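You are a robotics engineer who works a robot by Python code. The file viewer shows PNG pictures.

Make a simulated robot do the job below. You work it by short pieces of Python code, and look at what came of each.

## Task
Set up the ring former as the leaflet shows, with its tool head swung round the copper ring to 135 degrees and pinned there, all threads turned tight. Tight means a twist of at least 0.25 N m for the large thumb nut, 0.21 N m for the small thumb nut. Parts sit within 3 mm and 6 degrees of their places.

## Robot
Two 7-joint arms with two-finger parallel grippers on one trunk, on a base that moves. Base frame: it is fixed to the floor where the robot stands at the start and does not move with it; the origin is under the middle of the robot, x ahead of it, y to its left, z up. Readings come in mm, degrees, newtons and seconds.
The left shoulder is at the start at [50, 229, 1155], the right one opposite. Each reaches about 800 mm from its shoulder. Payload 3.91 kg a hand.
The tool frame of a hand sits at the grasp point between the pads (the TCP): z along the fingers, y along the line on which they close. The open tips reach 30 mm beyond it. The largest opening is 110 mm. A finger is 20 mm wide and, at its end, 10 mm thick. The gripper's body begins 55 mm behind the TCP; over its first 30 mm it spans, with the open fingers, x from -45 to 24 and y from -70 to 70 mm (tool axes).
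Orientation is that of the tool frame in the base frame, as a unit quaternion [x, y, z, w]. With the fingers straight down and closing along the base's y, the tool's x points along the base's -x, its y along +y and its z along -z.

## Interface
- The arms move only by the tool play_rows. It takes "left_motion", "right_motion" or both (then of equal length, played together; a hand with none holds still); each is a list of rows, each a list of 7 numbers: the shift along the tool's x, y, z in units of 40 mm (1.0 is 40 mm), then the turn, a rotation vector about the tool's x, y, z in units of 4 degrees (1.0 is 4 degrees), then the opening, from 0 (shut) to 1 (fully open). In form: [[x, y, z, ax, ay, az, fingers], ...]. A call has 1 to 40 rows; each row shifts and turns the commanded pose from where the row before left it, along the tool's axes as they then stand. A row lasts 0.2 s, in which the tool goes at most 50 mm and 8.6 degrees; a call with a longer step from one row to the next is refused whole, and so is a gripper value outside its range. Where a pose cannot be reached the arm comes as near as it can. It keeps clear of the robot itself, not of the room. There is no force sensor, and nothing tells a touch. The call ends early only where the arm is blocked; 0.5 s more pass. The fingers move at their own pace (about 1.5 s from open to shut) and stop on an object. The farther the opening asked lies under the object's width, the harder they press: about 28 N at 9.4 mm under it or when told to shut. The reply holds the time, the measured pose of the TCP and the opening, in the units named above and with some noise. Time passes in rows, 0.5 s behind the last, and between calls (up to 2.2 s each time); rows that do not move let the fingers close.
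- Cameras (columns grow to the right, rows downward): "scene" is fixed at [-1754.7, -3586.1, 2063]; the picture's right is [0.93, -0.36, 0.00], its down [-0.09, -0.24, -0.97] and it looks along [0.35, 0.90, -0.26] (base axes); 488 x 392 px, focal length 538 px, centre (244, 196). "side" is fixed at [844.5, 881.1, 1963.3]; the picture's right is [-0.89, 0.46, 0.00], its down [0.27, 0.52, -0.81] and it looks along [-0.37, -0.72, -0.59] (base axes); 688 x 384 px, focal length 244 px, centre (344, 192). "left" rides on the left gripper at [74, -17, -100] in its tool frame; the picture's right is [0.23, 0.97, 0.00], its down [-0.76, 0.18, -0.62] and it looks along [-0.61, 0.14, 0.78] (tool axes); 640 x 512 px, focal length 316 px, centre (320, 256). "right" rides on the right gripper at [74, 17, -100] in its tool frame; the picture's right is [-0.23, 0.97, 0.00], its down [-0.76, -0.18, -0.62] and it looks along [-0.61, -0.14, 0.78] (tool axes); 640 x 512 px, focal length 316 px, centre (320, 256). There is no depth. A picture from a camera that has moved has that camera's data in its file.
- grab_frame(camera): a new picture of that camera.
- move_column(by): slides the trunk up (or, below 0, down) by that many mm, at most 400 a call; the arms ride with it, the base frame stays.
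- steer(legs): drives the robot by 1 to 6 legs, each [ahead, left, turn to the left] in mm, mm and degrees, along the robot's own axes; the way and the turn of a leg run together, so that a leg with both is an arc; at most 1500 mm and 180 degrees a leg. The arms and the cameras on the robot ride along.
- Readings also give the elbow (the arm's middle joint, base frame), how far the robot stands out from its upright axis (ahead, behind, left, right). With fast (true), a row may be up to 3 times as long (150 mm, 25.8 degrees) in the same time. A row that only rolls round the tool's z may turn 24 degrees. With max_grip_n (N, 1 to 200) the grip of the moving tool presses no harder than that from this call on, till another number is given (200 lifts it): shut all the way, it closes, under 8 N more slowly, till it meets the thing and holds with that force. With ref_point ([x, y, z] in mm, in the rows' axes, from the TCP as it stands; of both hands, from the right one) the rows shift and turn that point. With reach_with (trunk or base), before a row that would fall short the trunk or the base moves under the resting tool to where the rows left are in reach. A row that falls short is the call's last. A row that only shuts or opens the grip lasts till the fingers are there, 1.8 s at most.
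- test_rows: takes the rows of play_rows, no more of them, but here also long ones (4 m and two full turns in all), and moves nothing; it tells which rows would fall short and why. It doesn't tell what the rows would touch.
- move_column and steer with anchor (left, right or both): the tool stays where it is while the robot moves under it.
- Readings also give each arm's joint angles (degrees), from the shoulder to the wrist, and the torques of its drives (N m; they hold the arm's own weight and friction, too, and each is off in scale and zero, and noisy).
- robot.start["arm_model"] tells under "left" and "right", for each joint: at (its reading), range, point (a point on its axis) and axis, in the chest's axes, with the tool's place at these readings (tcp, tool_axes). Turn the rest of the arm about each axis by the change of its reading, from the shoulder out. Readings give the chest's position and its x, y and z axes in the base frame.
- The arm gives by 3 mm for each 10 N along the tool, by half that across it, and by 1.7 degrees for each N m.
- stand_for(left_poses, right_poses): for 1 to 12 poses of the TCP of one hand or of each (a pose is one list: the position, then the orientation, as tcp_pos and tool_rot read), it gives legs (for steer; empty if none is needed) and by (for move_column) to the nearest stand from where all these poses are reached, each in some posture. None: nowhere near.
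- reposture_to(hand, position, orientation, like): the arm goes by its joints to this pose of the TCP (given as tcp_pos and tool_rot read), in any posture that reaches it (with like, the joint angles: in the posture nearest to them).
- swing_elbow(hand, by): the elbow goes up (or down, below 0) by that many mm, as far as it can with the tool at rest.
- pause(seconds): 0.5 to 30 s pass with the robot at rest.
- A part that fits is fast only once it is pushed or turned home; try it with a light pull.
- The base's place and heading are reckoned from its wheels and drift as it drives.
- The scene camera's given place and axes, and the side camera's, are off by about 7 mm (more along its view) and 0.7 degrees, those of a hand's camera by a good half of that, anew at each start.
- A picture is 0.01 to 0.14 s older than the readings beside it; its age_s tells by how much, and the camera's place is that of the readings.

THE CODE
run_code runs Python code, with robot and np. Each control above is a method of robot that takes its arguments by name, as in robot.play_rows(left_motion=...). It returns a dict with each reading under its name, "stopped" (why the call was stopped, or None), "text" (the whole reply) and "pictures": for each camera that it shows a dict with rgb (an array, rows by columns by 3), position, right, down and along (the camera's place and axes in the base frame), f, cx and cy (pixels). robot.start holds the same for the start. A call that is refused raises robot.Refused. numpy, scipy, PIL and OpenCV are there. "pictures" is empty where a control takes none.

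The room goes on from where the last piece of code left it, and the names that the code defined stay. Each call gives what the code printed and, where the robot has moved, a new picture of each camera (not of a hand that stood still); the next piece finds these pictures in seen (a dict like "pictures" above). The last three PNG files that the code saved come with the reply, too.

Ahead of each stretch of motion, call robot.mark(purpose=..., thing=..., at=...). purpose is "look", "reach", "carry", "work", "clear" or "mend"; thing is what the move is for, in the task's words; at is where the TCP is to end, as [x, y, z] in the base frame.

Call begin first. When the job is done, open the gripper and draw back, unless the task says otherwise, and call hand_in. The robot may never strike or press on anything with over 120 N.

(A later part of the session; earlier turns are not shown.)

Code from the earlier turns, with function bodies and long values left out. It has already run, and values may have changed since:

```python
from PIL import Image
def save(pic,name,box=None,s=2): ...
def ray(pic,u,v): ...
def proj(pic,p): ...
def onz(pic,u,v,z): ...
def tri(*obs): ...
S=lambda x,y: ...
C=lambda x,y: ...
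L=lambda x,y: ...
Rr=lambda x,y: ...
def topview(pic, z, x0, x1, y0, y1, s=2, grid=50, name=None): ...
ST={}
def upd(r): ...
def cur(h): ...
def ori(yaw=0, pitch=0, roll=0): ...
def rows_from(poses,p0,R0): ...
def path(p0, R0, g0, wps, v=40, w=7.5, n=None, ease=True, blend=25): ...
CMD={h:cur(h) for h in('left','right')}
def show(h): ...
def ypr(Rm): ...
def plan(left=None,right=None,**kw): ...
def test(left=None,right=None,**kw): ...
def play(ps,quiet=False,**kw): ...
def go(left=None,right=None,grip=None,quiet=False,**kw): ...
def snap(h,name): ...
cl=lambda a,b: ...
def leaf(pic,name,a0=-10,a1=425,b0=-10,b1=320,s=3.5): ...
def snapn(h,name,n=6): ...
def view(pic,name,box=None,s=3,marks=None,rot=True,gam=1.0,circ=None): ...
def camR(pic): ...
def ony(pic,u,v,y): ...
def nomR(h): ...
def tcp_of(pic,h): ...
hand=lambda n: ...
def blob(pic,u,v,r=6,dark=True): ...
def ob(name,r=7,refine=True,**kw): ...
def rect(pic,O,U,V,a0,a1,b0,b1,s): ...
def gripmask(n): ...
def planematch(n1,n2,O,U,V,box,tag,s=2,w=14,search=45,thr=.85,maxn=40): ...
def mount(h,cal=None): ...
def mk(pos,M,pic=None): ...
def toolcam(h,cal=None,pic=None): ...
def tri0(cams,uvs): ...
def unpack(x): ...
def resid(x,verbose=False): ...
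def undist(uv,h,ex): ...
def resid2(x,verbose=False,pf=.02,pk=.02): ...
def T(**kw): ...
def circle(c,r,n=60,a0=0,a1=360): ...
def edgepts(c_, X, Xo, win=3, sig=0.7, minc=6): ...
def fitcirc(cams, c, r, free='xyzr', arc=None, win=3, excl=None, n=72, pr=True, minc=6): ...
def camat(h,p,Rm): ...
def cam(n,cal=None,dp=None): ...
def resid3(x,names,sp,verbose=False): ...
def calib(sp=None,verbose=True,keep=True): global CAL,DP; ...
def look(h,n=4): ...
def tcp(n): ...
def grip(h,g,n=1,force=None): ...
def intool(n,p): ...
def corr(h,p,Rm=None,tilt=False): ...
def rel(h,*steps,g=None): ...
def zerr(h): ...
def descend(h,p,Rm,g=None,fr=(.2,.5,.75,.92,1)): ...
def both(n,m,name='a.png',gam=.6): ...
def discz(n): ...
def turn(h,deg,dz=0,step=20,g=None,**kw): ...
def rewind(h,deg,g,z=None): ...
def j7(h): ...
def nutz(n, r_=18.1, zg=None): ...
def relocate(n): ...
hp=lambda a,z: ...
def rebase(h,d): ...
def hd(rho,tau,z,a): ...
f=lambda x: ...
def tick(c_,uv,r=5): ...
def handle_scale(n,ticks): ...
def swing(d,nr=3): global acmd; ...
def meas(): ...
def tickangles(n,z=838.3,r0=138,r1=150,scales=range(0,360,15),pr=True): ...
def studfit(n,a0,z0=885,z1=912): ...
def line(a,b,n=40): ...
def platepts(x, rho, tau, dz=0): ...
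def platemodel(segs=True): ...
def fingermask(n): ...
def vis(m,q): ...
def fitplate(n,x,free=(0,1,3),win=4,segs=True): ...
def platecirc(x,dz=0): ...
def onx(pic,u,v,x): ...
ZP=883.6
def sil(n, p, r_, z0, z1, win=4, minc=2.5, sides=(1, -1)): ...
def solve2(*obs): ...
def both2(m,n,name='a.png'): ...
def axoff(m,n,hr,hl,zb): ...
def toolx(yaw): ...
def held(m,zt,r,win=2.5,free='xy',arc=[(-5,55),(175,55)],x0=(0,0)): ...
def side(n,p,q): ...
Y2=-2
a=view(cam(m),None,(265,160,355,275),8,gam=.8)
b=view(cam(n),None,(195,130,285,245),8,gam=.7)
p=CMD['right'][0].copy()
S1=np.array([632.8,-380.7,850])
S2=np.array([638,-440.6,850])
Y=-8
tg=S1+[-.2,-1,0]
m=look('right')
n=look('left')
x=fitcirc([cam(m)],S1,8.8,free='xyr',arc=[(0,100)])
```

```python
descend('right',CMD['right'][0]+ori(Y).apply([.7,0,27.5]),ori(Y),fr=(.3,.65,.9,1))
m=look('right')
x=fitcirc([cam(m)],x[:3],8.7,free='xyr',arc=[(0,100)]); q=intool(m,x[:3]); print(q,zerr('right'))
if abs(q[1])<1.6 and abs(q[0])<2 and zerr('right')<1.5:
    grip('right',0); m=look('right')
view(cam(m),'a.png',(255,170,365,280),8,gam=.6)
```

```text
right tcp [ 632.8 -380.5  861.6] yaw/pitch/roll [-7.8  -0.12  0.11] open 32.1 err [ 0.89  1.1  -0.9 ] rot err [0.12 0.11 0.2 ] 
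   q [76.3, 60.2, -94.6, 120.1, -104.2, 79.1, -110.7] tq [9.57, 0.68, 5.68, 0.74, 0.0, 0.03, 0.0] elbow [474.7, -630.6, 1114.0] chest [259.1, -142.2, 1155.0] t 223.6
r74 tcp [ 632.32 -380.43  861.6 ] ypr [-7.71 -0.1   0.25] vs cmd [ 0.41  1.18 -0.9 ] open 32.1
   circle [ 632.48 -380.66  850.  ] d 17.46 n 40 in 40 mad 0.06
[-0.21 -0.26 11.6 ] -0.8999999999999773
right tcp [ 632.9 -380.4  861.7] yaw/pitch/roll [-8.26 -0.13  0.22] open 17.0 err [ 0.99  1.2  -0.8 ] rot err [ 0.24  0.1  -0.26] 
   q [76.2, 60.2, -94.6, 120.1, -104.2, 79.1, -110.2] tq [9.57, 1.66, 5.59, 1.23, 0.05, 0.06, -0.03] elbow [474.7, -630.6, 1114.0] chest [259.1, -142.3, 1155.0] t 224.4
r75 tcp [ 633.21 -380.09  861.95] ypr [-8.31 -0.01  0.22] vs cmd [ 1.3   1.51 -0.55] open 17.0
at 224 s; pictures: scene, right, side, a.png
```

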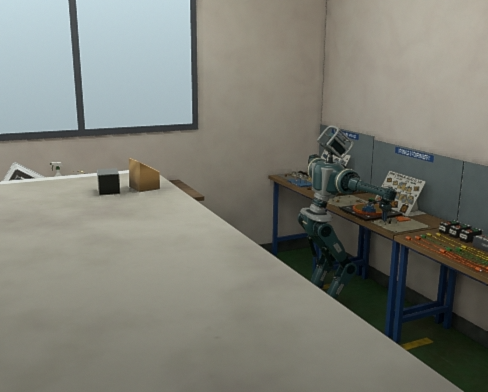

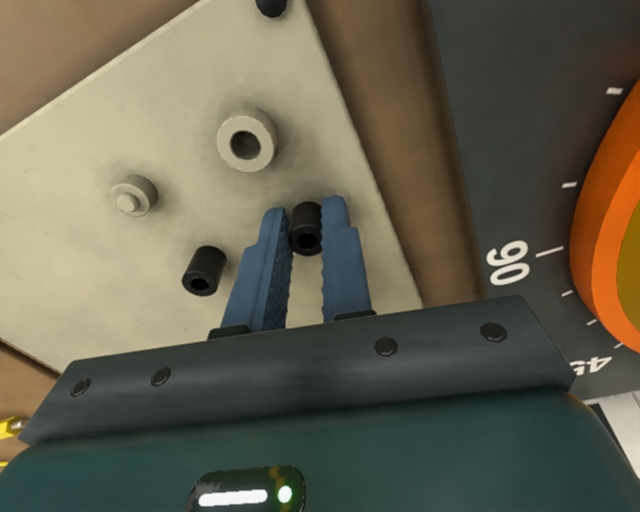

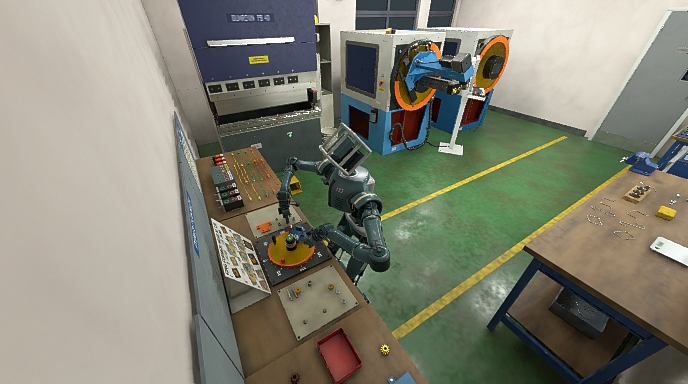

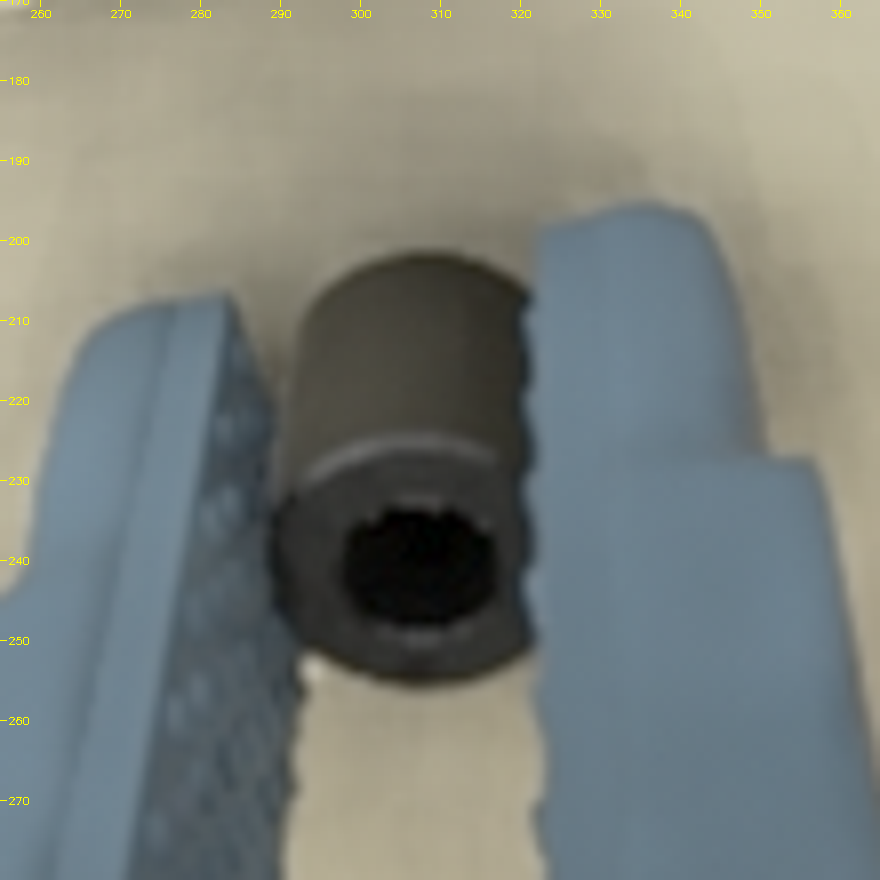

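```python
robot.mark(purpose='carry',thing='black spacer',at=[642.3,-228,917.8])
Y2=-4; p=CMD['right'][0].copy(); tg=np.array([642.3,-228.7,0])
go(right=[(p+[0,0,8],ori(Y),0),(p+[0,2,36],ori(Y),0),((636,-325,970),ori(-6),0),((641,-255,992),ori(Y2),0),((tg[0],tg[1]-3,987),ori(Y2),0),((tg[0],tg[1],977),ori(Y2),0),((tg[0],tg[1],970.5),ori(Y2),0)])
m=look('right'); n=look('left')
def studoff(m,n,st,r_,zt,zb,x0=(0,0),sl=(1,-1),sr=(1,-1)):
    p,Rm=tcp(m); c=p+Rm.apply([x0[0],x0[1],zt])
    a=sil(m,st,4,886,908,win=4); b=sil(n,st,4,890,915,win=3)
    a2=sil(m,st,r_,p[2]-zb+2,p[2]-zt-2,win=4,sides=sr); b2=sil(n,st,r_,p[2]-zb+1.5,p[2]-zt-2,win=4,sides=sl)
    print('stud R',a,'L',b); print('part R',a2,'L',b2)
    return a,b,a2,b2
w=held(m,11.6,8.7,x0=(0,0),arc=[(10,60)])
o=studoff(m,n,(642.3,-227.6),9,11.6,34.2)
a=view(cam(m),None,(265,155,355,270),8,gam=.7,circ=[circle(w[:3],8.7,36),circle(np.r_[w[:2],ZP],4,24)]);b=view(cam(n),None,(160,155,250,270),8,gam=.7);Image.fromarray(np.hstack([a,b])).save('a.png')
```

```text
right tcp [ 642.9 -226.8  969.9] yaw/pitch/roll [-4.13 -0.11 -0.12] open 17.0 err [ 0.6  1.9 -0.6] rot err [-0.11  0.12 -0.13] 
   q [89.1, 32.5, -87.4, 114.5, -89.8, 92.4, -94.0] tq [12.06, 0.39, 6.25, -0.1, -0.04, -0.04, 0.02] elbow [582.6, -521.0, 1150.4] chest [258.2, -143.2, 1152.0] t 226.4
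r76 tcp [ 643.23 -227.33  970.39] ypr [-4.15 -0.18 -0.19] vs cmd [ 0.93  1.37 -0.11] open 17.0
l86 tcp [613.82  -8.9  991.56] ypr [-55.79  42.     0.18] vs cmd [ 1.82 -0.9  -0.44] open 0.0
   circle [ 643.19 -227.36  958.79] d 17.40 n 23 in 20 mad 0.09
   in tool [-0.01  0.   11.6 ]
stud R (np.float64(0.13126841986717575), array([0.37, 0.93]), array([0.08, 0.19])) L (np.float64(0.08683076653442669), array([0.94, 0.34]), array([-0.03,  0.21]))
part R (np.float64(-0.3428972710500362), array([0.37, 0.93]), array([-1.78,  1.09])) L (np.float64(-0.36396819083652043), array([0.94, 0.34]), array([ 1.62, -2.35]))
at 226 s; pictures: scene, right, side, a.png
```

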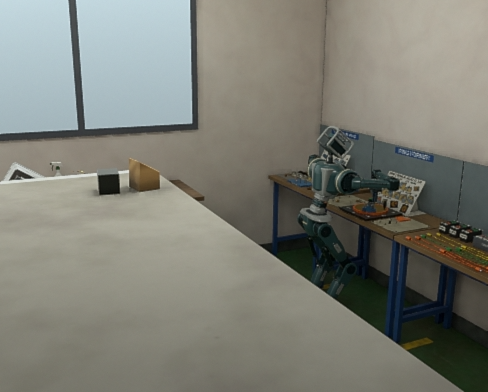

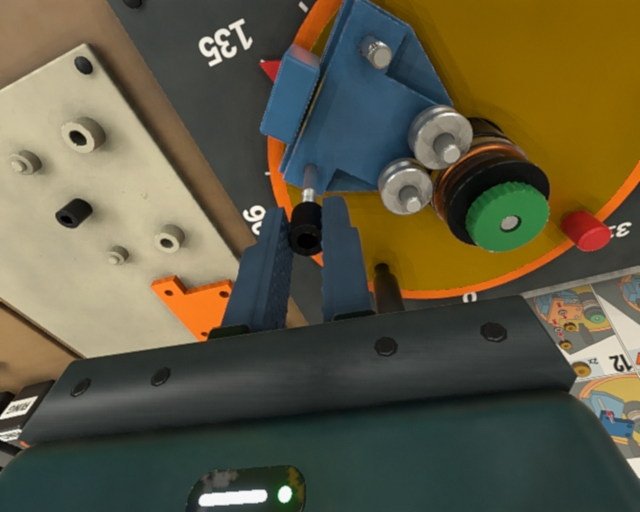

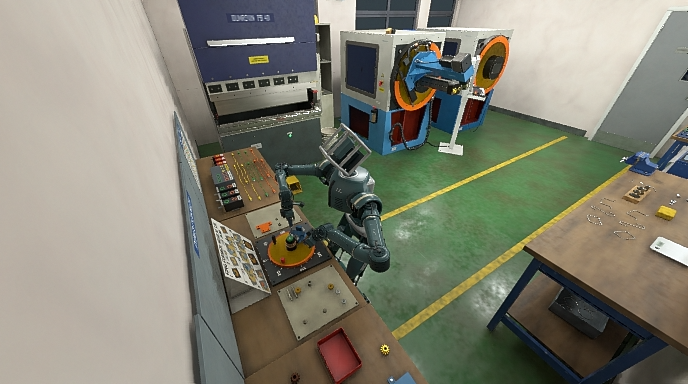

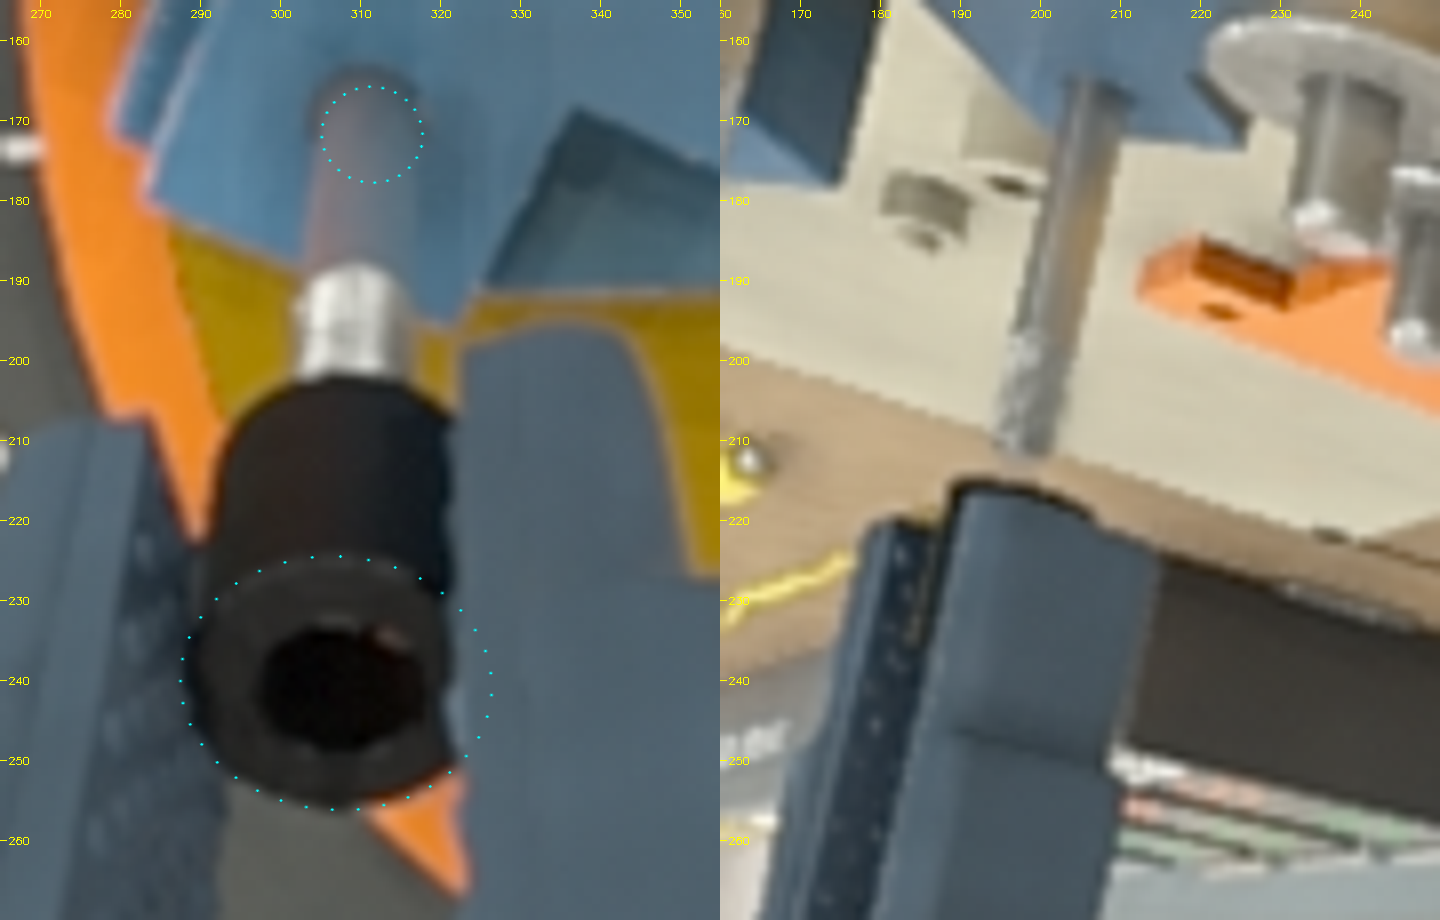

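```python
play({'right':rel('right',(-.9,0,-2),(0,0,-2.5),(0,0,-2.5),(0,0,-2.5))})
m=look('right'); n=look('left')
a=view(cam(m),None,(265,155,355,270),8,gam=.7);b=view(cam(n),None,(160,155,250,270),8,gam=.7);Image.fromarray(np.hstack([a,b])).save('a.png')
```

```text
right tcp [ 642.9 -227.2  961.4] yaw/pitch/roll [-4.13 -0.11 -0.12] open 17.0 err [1.5 1.5 0.4] rot err [-0.11  0.12 -0.13] 
   q [88.1, 32.6, -88.2, 114.8, -91.0, 91.5, -93.8] tq [11.91, 0.4, 6.12, 0.07, -0.01, -0.02, -0.05] elbow [580.3, -522.0, 1142.1] chest [258.1, -142.7, 1152.0] t 227.4
r77 tcp [ 642.61 -226.68  960.84] ypr [-4.1  -0.04 -0.15] vs cmd [ 1.21  2.02 -0.16] open 17.0
l87 tcp [613.8   -8.39 991.49] ypr [-55.75  42.04   0.16] vs cmd [ 1.8  -0.39 -0.51] open 0.0
at 227 s; pictures: scene, right, side, a.png
```

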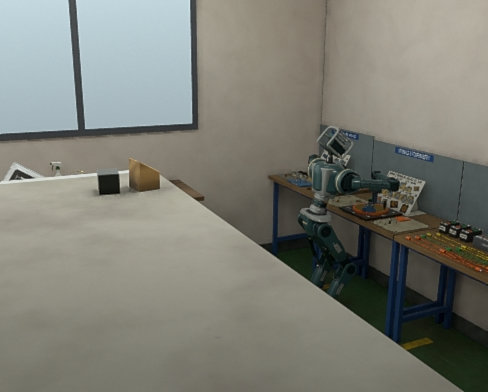

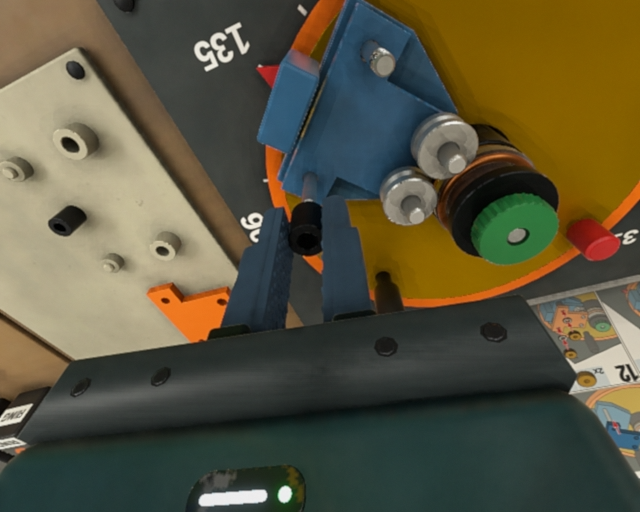

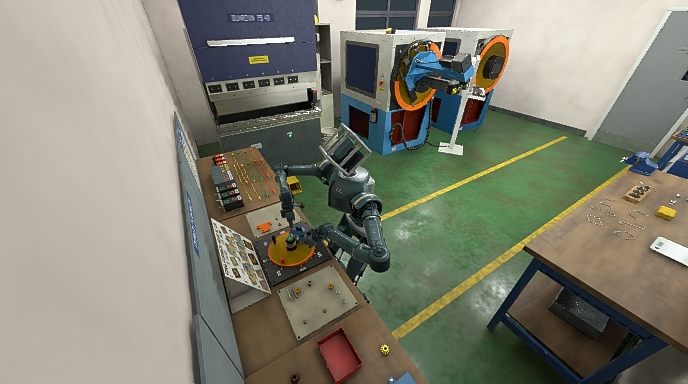

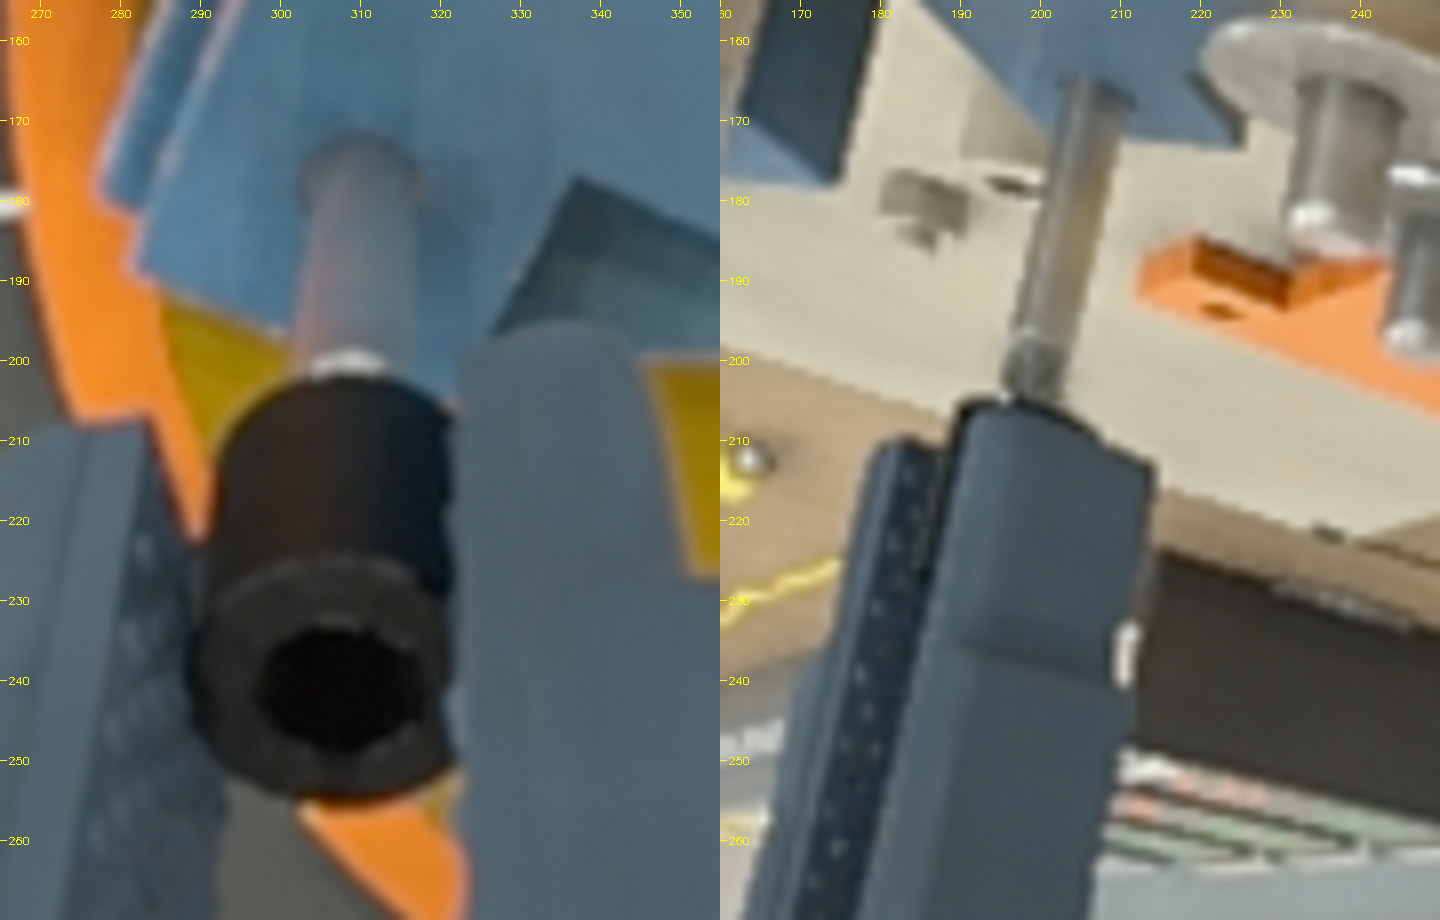

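```python
descend('right',CMD['right'][0]+[0.2,0,-44],ori(Y2),fr=(.1,.3,.55,.78,.92,.98,1))
m=look('right'); n=look('left'); both2(m,n)
```

```text
right tcp [ 643.  -227.4  917.8] yaw/pitch/roll [-4.13 -0.11 -0.12] open 17.0 err [1.4 1.3 0.8] rot err [-0.11  0.12 -0.13] 
   q [83.8, 32.6, -92.3, 113.9, -96.9, 87.1, -94.3] tq [11.32, 0.84, 5.47, -0.78, -0.76, 0.0, -0.05] elbow [580.4, -519.5, 1125.6] chest [259.1, -142.0, 1157.4] t 229.2
r78 tcp [ 642.87 -227.08  918.14] ypr [-4.05 -0.06 -0.07] vs cmd [1.27 1.62 1.14] open 17.0
l88 tcp [613.44  -8.39 991.67] ypr [-55.8   42.06   0.21] vs cmd [ 1.44 -0.39 -0.33] open 0.0
at 229 s; pictures: scene, right, side, a.png
```

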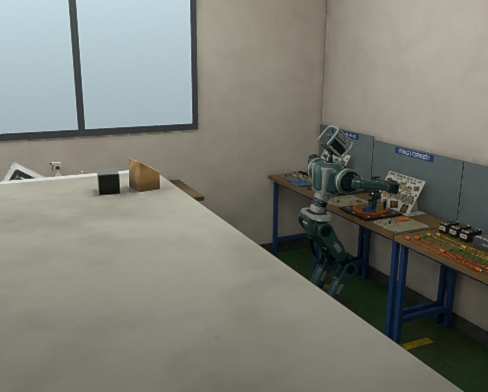

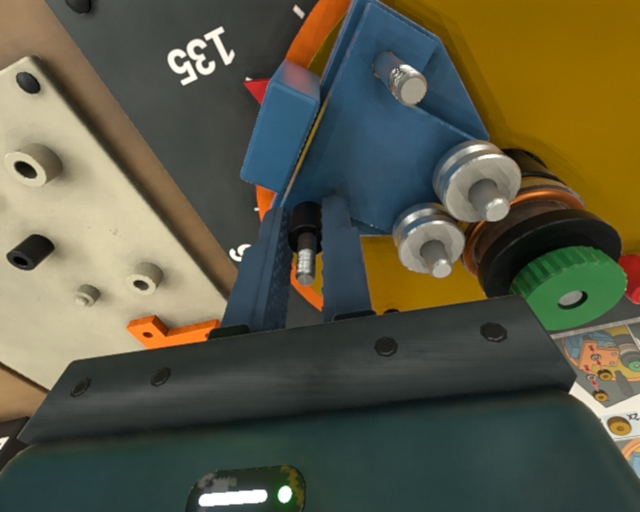

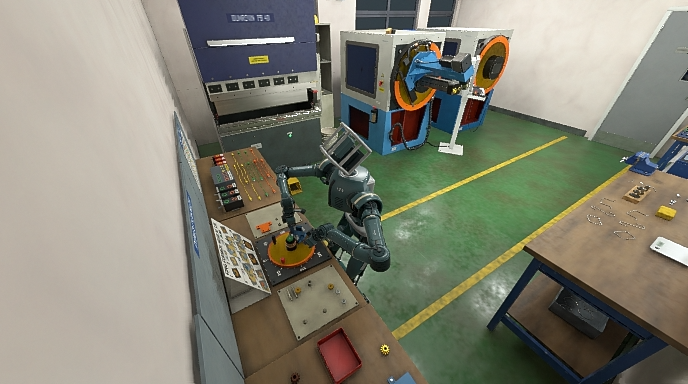

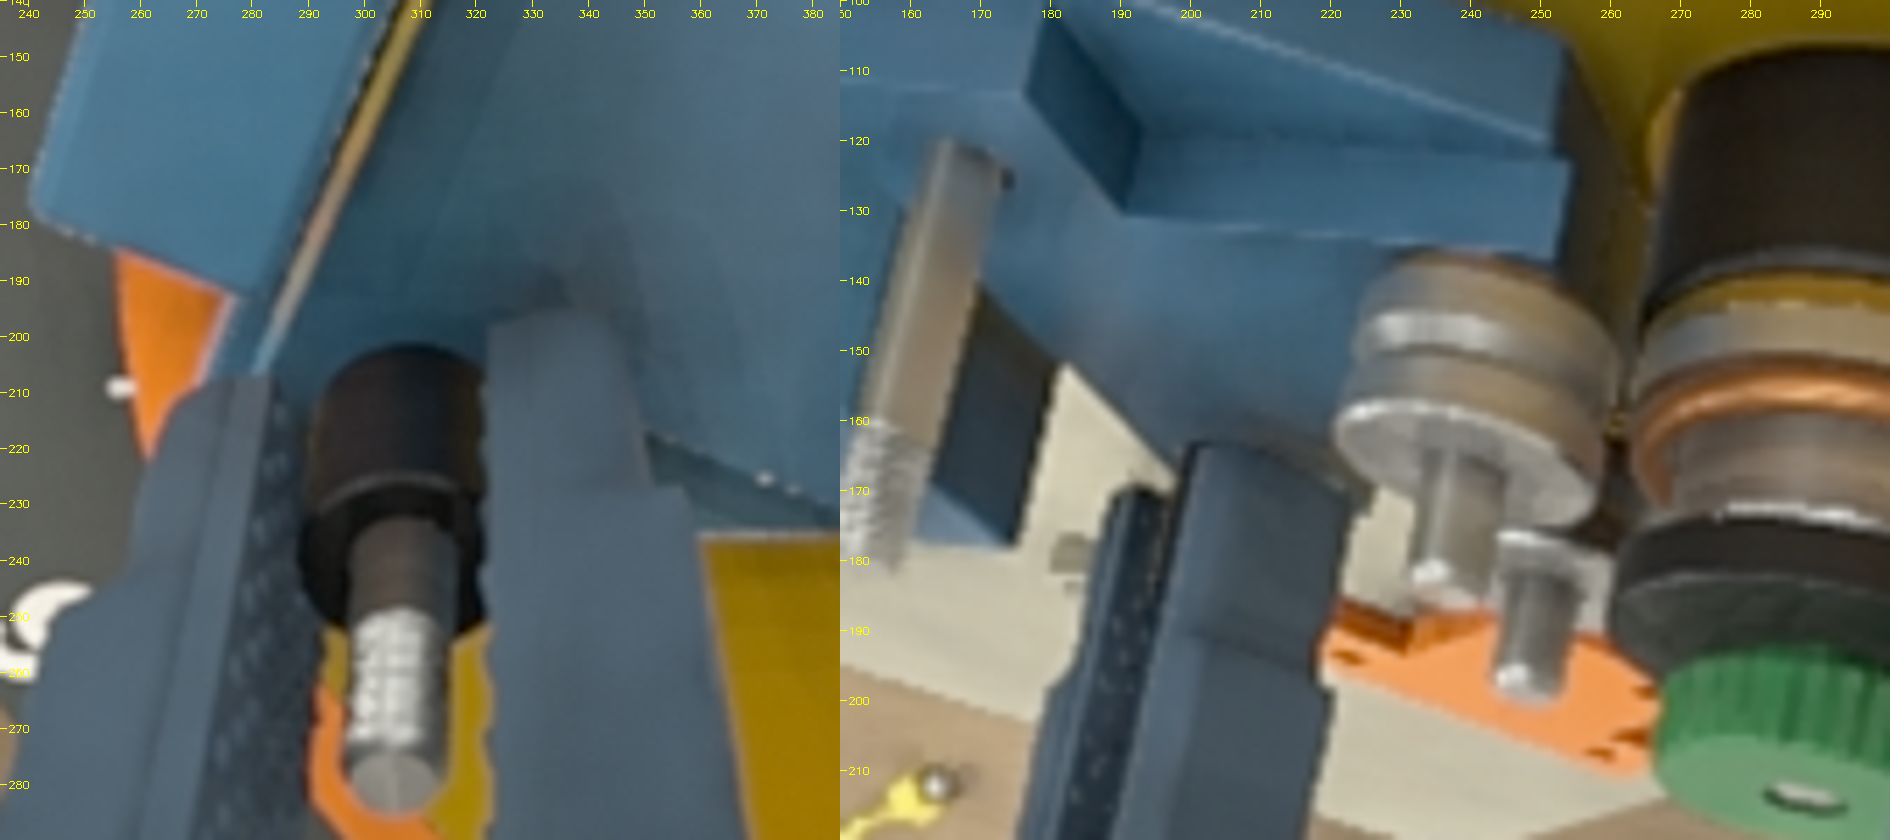

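```python
robot.mark(purpose='clear',thing='black spacer',at=[641.6,-228.7,980])
p=CMD['right'][0].copy()
play({'right':[(p+[0,0,.8],ori(Y2),.23)]},quiet=True)
Y=-45; tg=S2+[-.6,-1,0]
robot.mark(purpose='reach',thing='second black spacer',at=[tg[0],tg[1],862])
go(right=[(p+[0,0,14],ori(Y2),.23),(p+[0,0,52],ori(Y2),.23),((641,-250,985),ori(-7),.26),((639,-360,968),ori(-30),.28),((tg[0],tg[1]+9,920),ori(Y+1),.28),((tg[0],tg[1],899),ori(Y),.28),((tg[0],tg[1],890),ori(Y),.28)])
m=look('right'); n=look('left'); 
x=fitcirc([cam(m)],S2,8.8,free='xyr',arc=[(0,100)]); print(intool(m,x[:3]))
both2(m,n)
```

```text
right tcp [ 636.9 -442.1  889.9] yaw/pitch/roll [-45.03  -0.     0.  ] open 29.9 err [-0.5 -0.5 -0.1] rot err [ 0.    0.   -0.03] 
   q [79.0, 69.7, -92.6, 118.9, -99.7, 80.7, -84.9] tq [9.1, 1.42, 6.08, 0.92, 0.0, 0.11, 0.02] elbow [432.3, -656.6, 1132.3] chest [258.9, -142.3, 1158.0] t 232.1
r79 tcp [ 637.55 -441.53  889.85] ypr [-45.14   0.09  -0.23] vs cmd [ 0.15  0.07 -0.15] open 29.9
l89 tcp [613.69  -8.39 991.38] ypr [-55.75  42.03   0.14] vs cmd [ 1.69 -0.39 -0.62] open 0.0
   circle [ 637.8  -440.73  850.  ] d 17.47 n 40 in 40 mad 0.05
[ 0.45  0.9  39.85]
at 232 s; pictures: scene, right, side, a.png
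```

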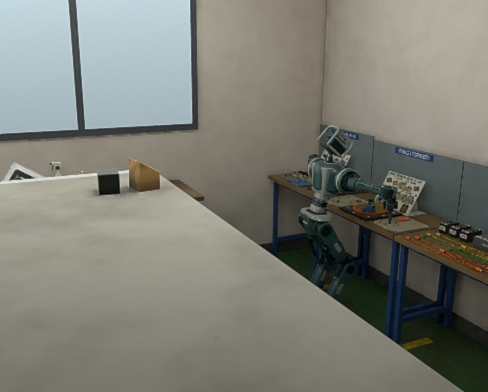

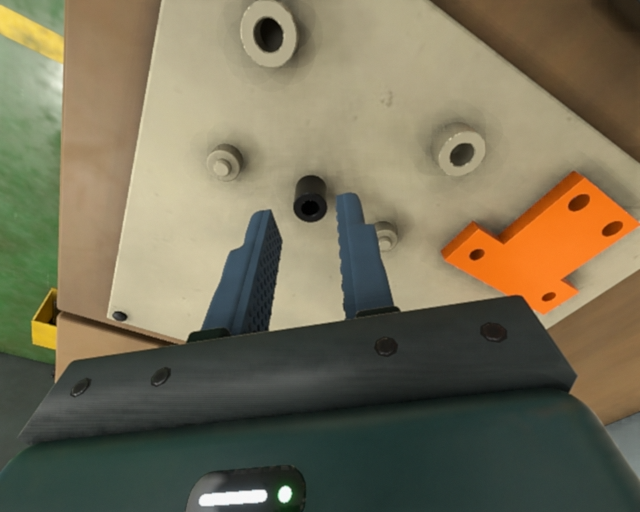

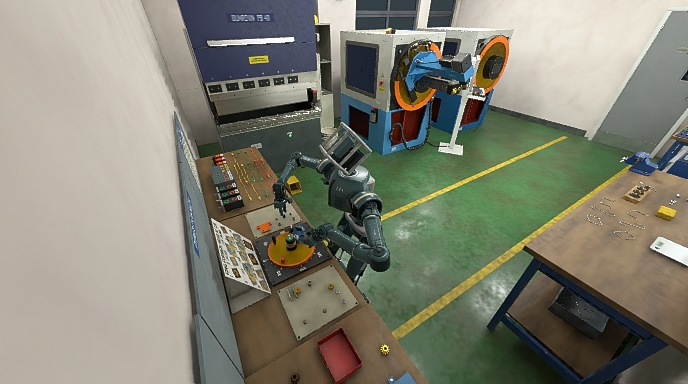

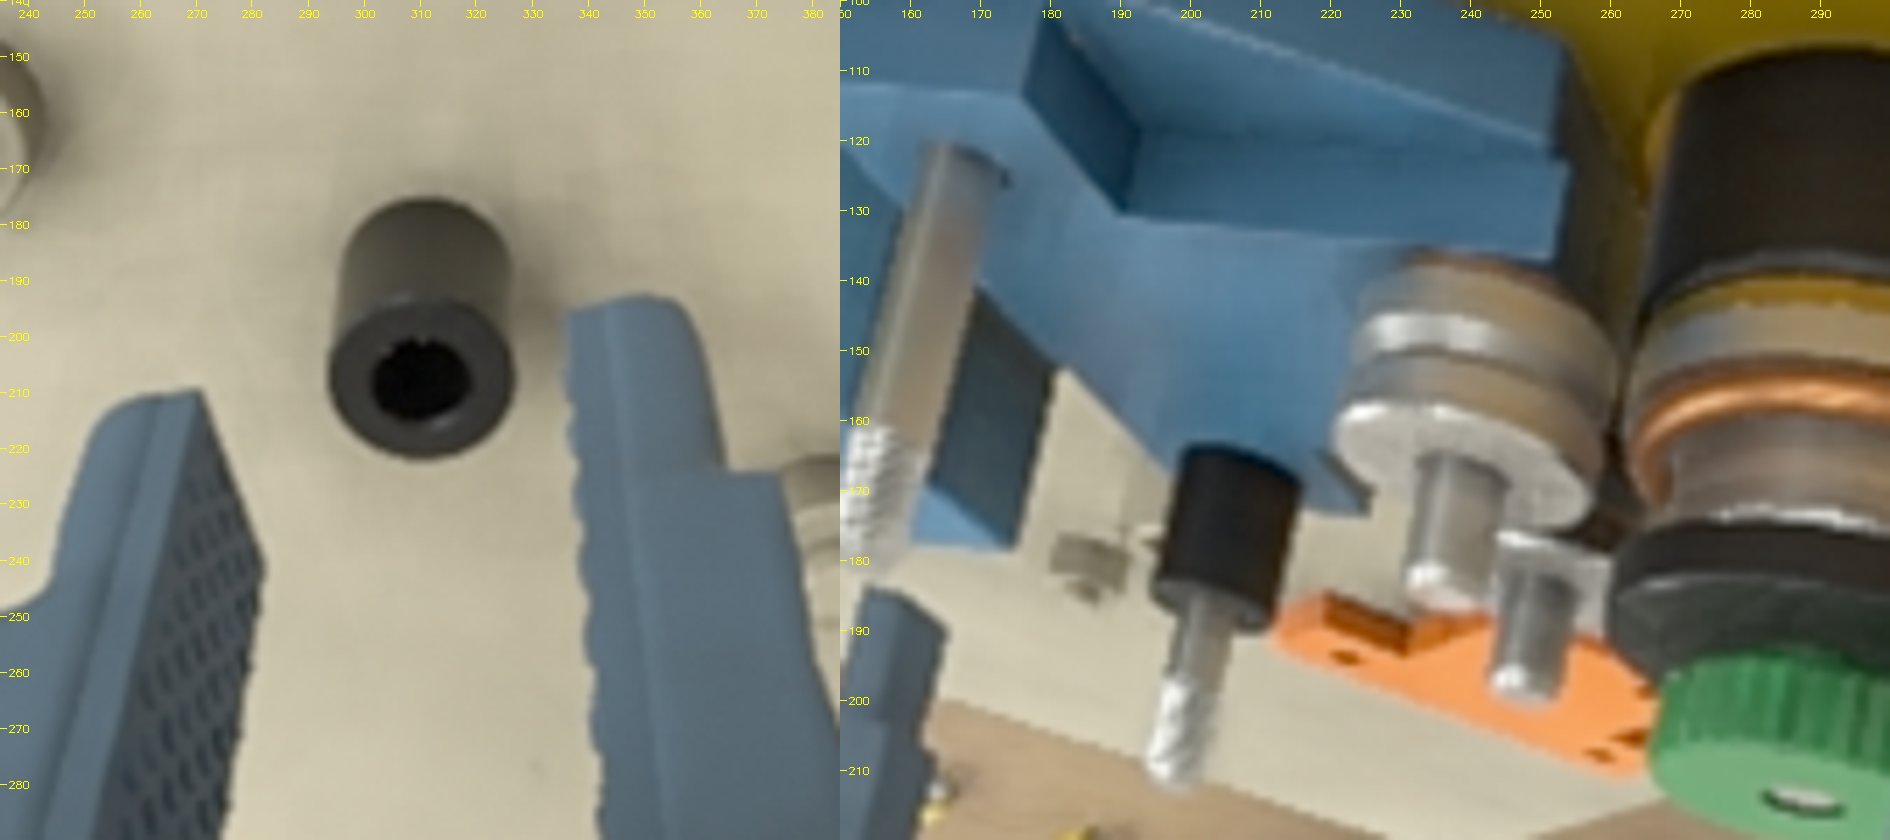

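```python
descend('right',CMD['right'][0]+ori(Y).apply([.3,.5,27.5]),ori(Y),fr=(.3,.65,.9,1))
m=look('right')
x=fitcirc([cam(m)],x[:3],8.7,free='xyr',arc=[(0,100)]); q=intool(m,x[:3]); print(q,zerr('right'))
if abs(q[1])<1.6 and abs(q[0])<2 and zerr('right')<1.5:
    grip('right',0); m=look('right')
view(cam(m),'a.png',(255,170,365,280),8,gam=.6)
```

```text
right tcp [ 638.6 -440.3  862.3] yaw/pitch/roll [-45.03   0.04  -0.11] open 29.9 err [ 1.06  0.73 -0.2 ] rot err [-0.11  0.04 -0.03] 
   q [75.7, 68.3, -94.0, 117.1, -102.9, 77.2, -84.5] tq [8.83, 1.34, 5.65, 1.01, -0.01, 0.02, -0.01] elbow [436.9, -650.6, 1125.2] chest [259.0, -142.3, 1157.9] t 233.1
r80 tcp [ 639.   -440.2   861.86] ypr [-45.     0.2   -0.09] vs cmd [ 1.46  0.84 -0.64] open 29.9
   circle [ 638.18 -440.81  850.  ] d 17.50 n 40 in 40 mad 0.06
[ 0.19 -1.   11.86] -0.20000000000004547
right tcp [ 638.6 -439.4  861.4] yaw/pitch/roll [-45.03   0.04  -0.11] open 17.0 err [ 1.06  1.63 -1.1 ] rot err [-0.11  0.04 -0.03] 
   q [75.7, 68.4, -94.0, 117.3, -103.0, 77.2, -84.3] tq [8.9, 2.08, 5.64, 0.99, 0.06, 0.05, -0.05] elbow [436.9, -650.6, 1125.2] chest [258.9, -142.3, 1157.9] t 233.9
r81 tcp [ 637.78 -439.67  861.44] ypr [-45.15   0.14  -0.09] vs cmd [ 0.24  1.37 -1.06] open 17.0
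at 234 s; pictures: scene, right, side, a.png
```

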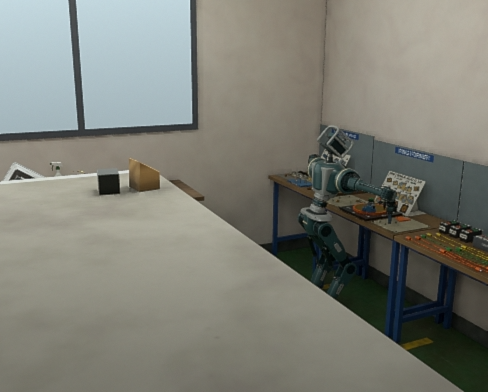

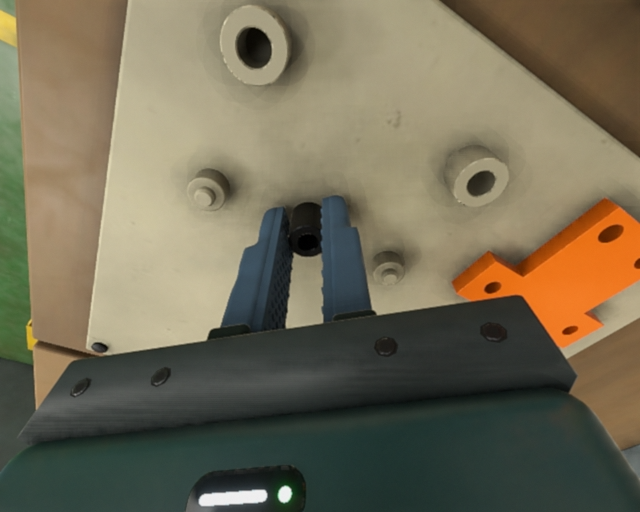

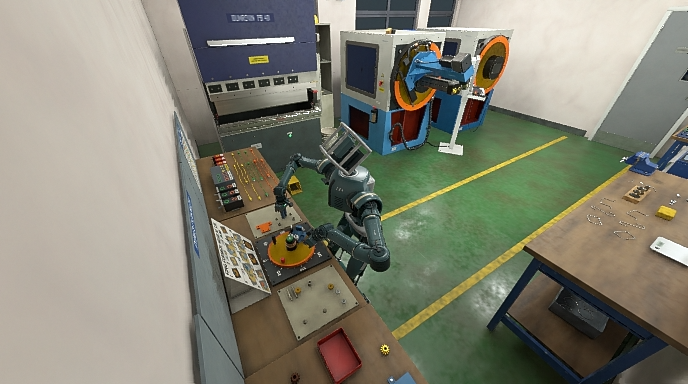

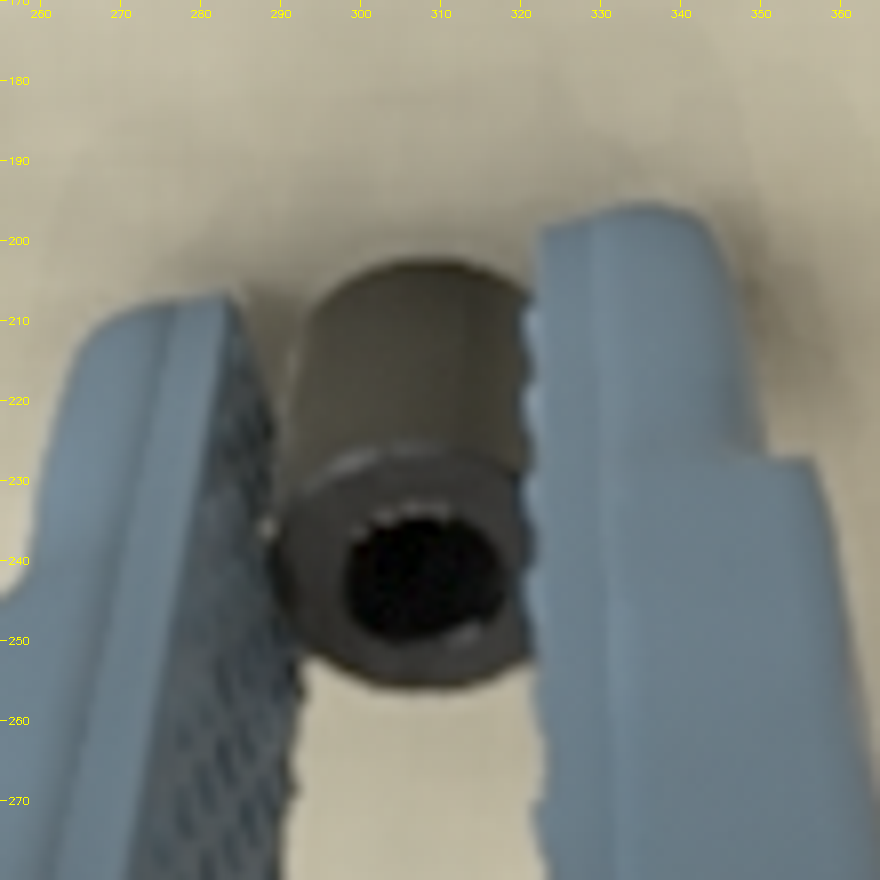

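```python
robot.mark(purpose='carry',thing='second black spacer',at=[588.2,-180.5,917.8])
Y2=-95; p=CMD['right'][0].copy(); tg=np.array([588.0,-180.9,0])
go(right=[(p+[0,0,8],ori(Y),0),(p+[0,2,36],ori(Y),0),((616,-335,972),ori(-66),0),((594,-212,992),ori(-90),0),((tg[0]+.5,tg[1]-3,987),ori(Y2),0),((tg[0],tg[1],977),ori(Y2),0),((tg[0],tg[1],970.3),ori(Y2),0)])
m=look('right'); n=look('left')
w=held(m,11.4,8.7,x0=(0,0),arc=[(10,60)])
o=studoff(m,n,(588.2,-180.1),9,11.6,34.2)
a=view(cam(m),None,(265,155,355,270),8,gam=.7,circ=[circle(w[:3],8.7,36),circle(np.r_[w[:2],ZP],4,24)]);b=view(cam(n),None,(110,110,200,225),8,gam=.7);Image.fromarray(np.hstack([a,b])).save('a.png')
```

```text
right tcp [ 588.4 -179.4  970.9] yaw/pitch/roll [-94.94  -0.41   0.06] open 17.0 err [0.4 1.5 0.6] rot err [ 0.4  -0.1   0.06] 
   q [88.8, 24.3, -88.1, 120.5, -90.4, 91.7, 11.2] tq [11.88, 0.31, 6.0, -0.02, 0.06, 0.06, -0.08] elbow [600.8, -480.4, 1151.1] chest [259.2, -142.5, 1156.6] t 236.5
r82 tcp [ 588.52 -179.07  970.67] ypr [-94.92  -0.17   0.15] vs cmd [0.52 1.83 0.37] open 17.0
l90 tcp [613.79  -8.39 991.55] ypr [-55.78  42.04   0.18] vs cmd [ 1.79 -0.39 -0.45] open 0.0
   circle [ 588.76 -179.31  959.27] d 17.40 n 21 in 21 mad 0.07
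   in tool [-0.25  0.23 11.4 ]
stud R (np.float64(0.17878528912000408), array([ 0.93, -0.37]), array([0.22, 0.14])) L (np.float64(0.35279148799660864), array([0.98, 0.21]), array([0.34, 0.37]))
part R (np.float64(0.22305902523371762), array([ 0.93, -0.37]), array([0.06, 0.39])) L (np.float64(-0.8322871092677013), array([0.98, 0.21]), array([-0.49, -1.17]))
at 237 s; pictures: scene, right, side, a.png
```

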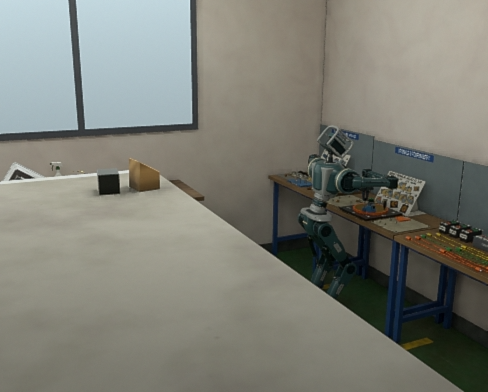

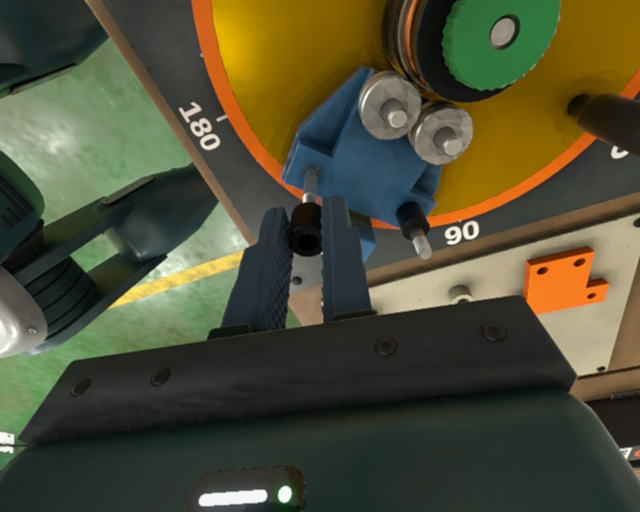

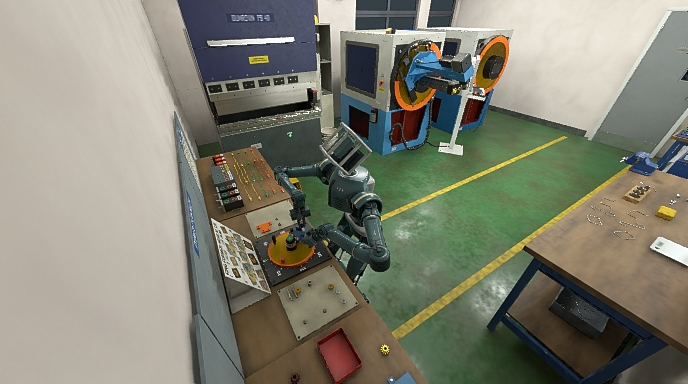

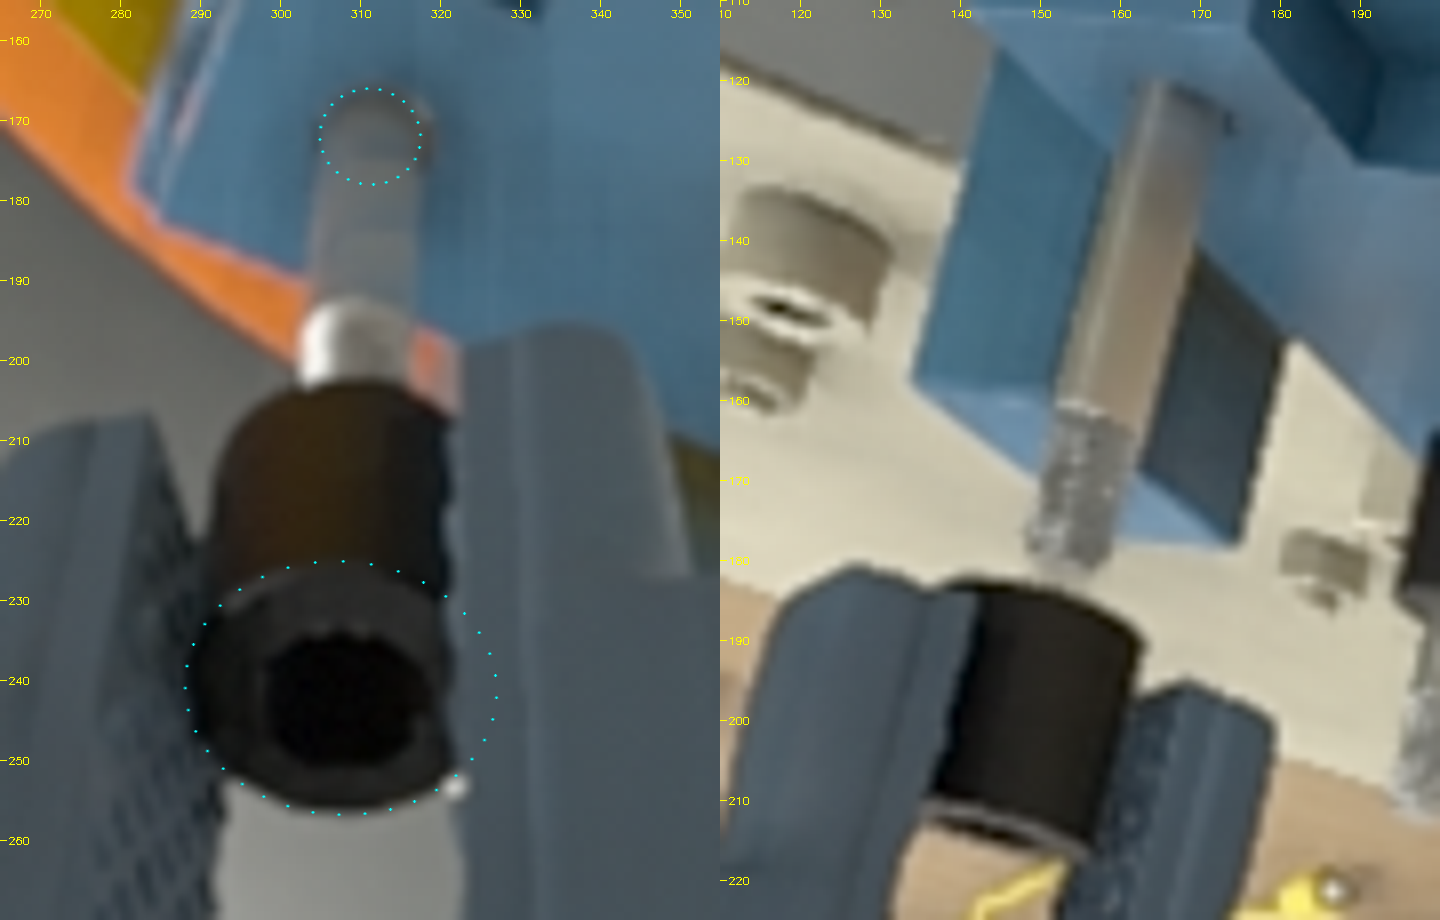

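```python
play({'right':rel('right',(.4,0,-2),(0,0,-2.5),(0,0,-2.5),(0,0,-2.5))})
tq=ST['right_joint torques']
if zerr('right')<1.4 and tq[0]>11.0:
    descend('right',CMD['right'][0]+[0,0,-43.8],ori(Y2),fr=(.1,.3,.55,.78,.92,.98,1))
m=look('right'); n=look('left')
a=view(cam(m),None,(265,175,355,290),8,gam=.7);b=view(cam(n),None,(120,100,210,215),8,gam=.7);Image.fromarray(np.hstack([a,b])).save('a.png')
```

```text
right tcp [ 589.5 -179.6  959.3] yaw/pitch/roll [-94.78  -0.32  -0.01] open 17.0 err [ 1.1  1.3 -1.5] rot err [ 0.32 -0.01  0.22] 
   q [87.7, 24.3, -89.0, 120.2, -91.8, 90.9, 10.7] tq [11.58, 1.12, 5.87, -0.79, -0.36, 0.23, -0.07] elbow [599.9, -480.9, 1144.1] chest [259.0, -142.4, 1156.6] t 237.6
right tcp [ 588.3 -179.2  918.6] yaw/pitch/roll [-94.78  -0.49   0.14] open 17.0 err [-0.1  1.7  1.6] rot err [ 0.48 -0.18  0.22] 
   q [83.4, 24.4, -93.2, 119.6, -98.3, 87.5, 10.4] tq [10.89, 1.04, 4.69, -0.2, -0.36, 0.65, -0.04] elbow [598.6, -480.6, 1121.4] chest [259.0, -142.2, 1156.7] t 239.2
r83 tcp [ 588.56 -179.63  918.57] ypr [-94.79  -0.19   0.09] vs cmd [0.16 1.27 1.57] open 17.0
l91 tcp [613.6   -8.13 991.57] ypr [-55.77  42.06   0.18] vs cmd [ 1.6  -0.13 -0.43] open 0.0
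at 239 s; pictures: scene, right, side, a.png
```

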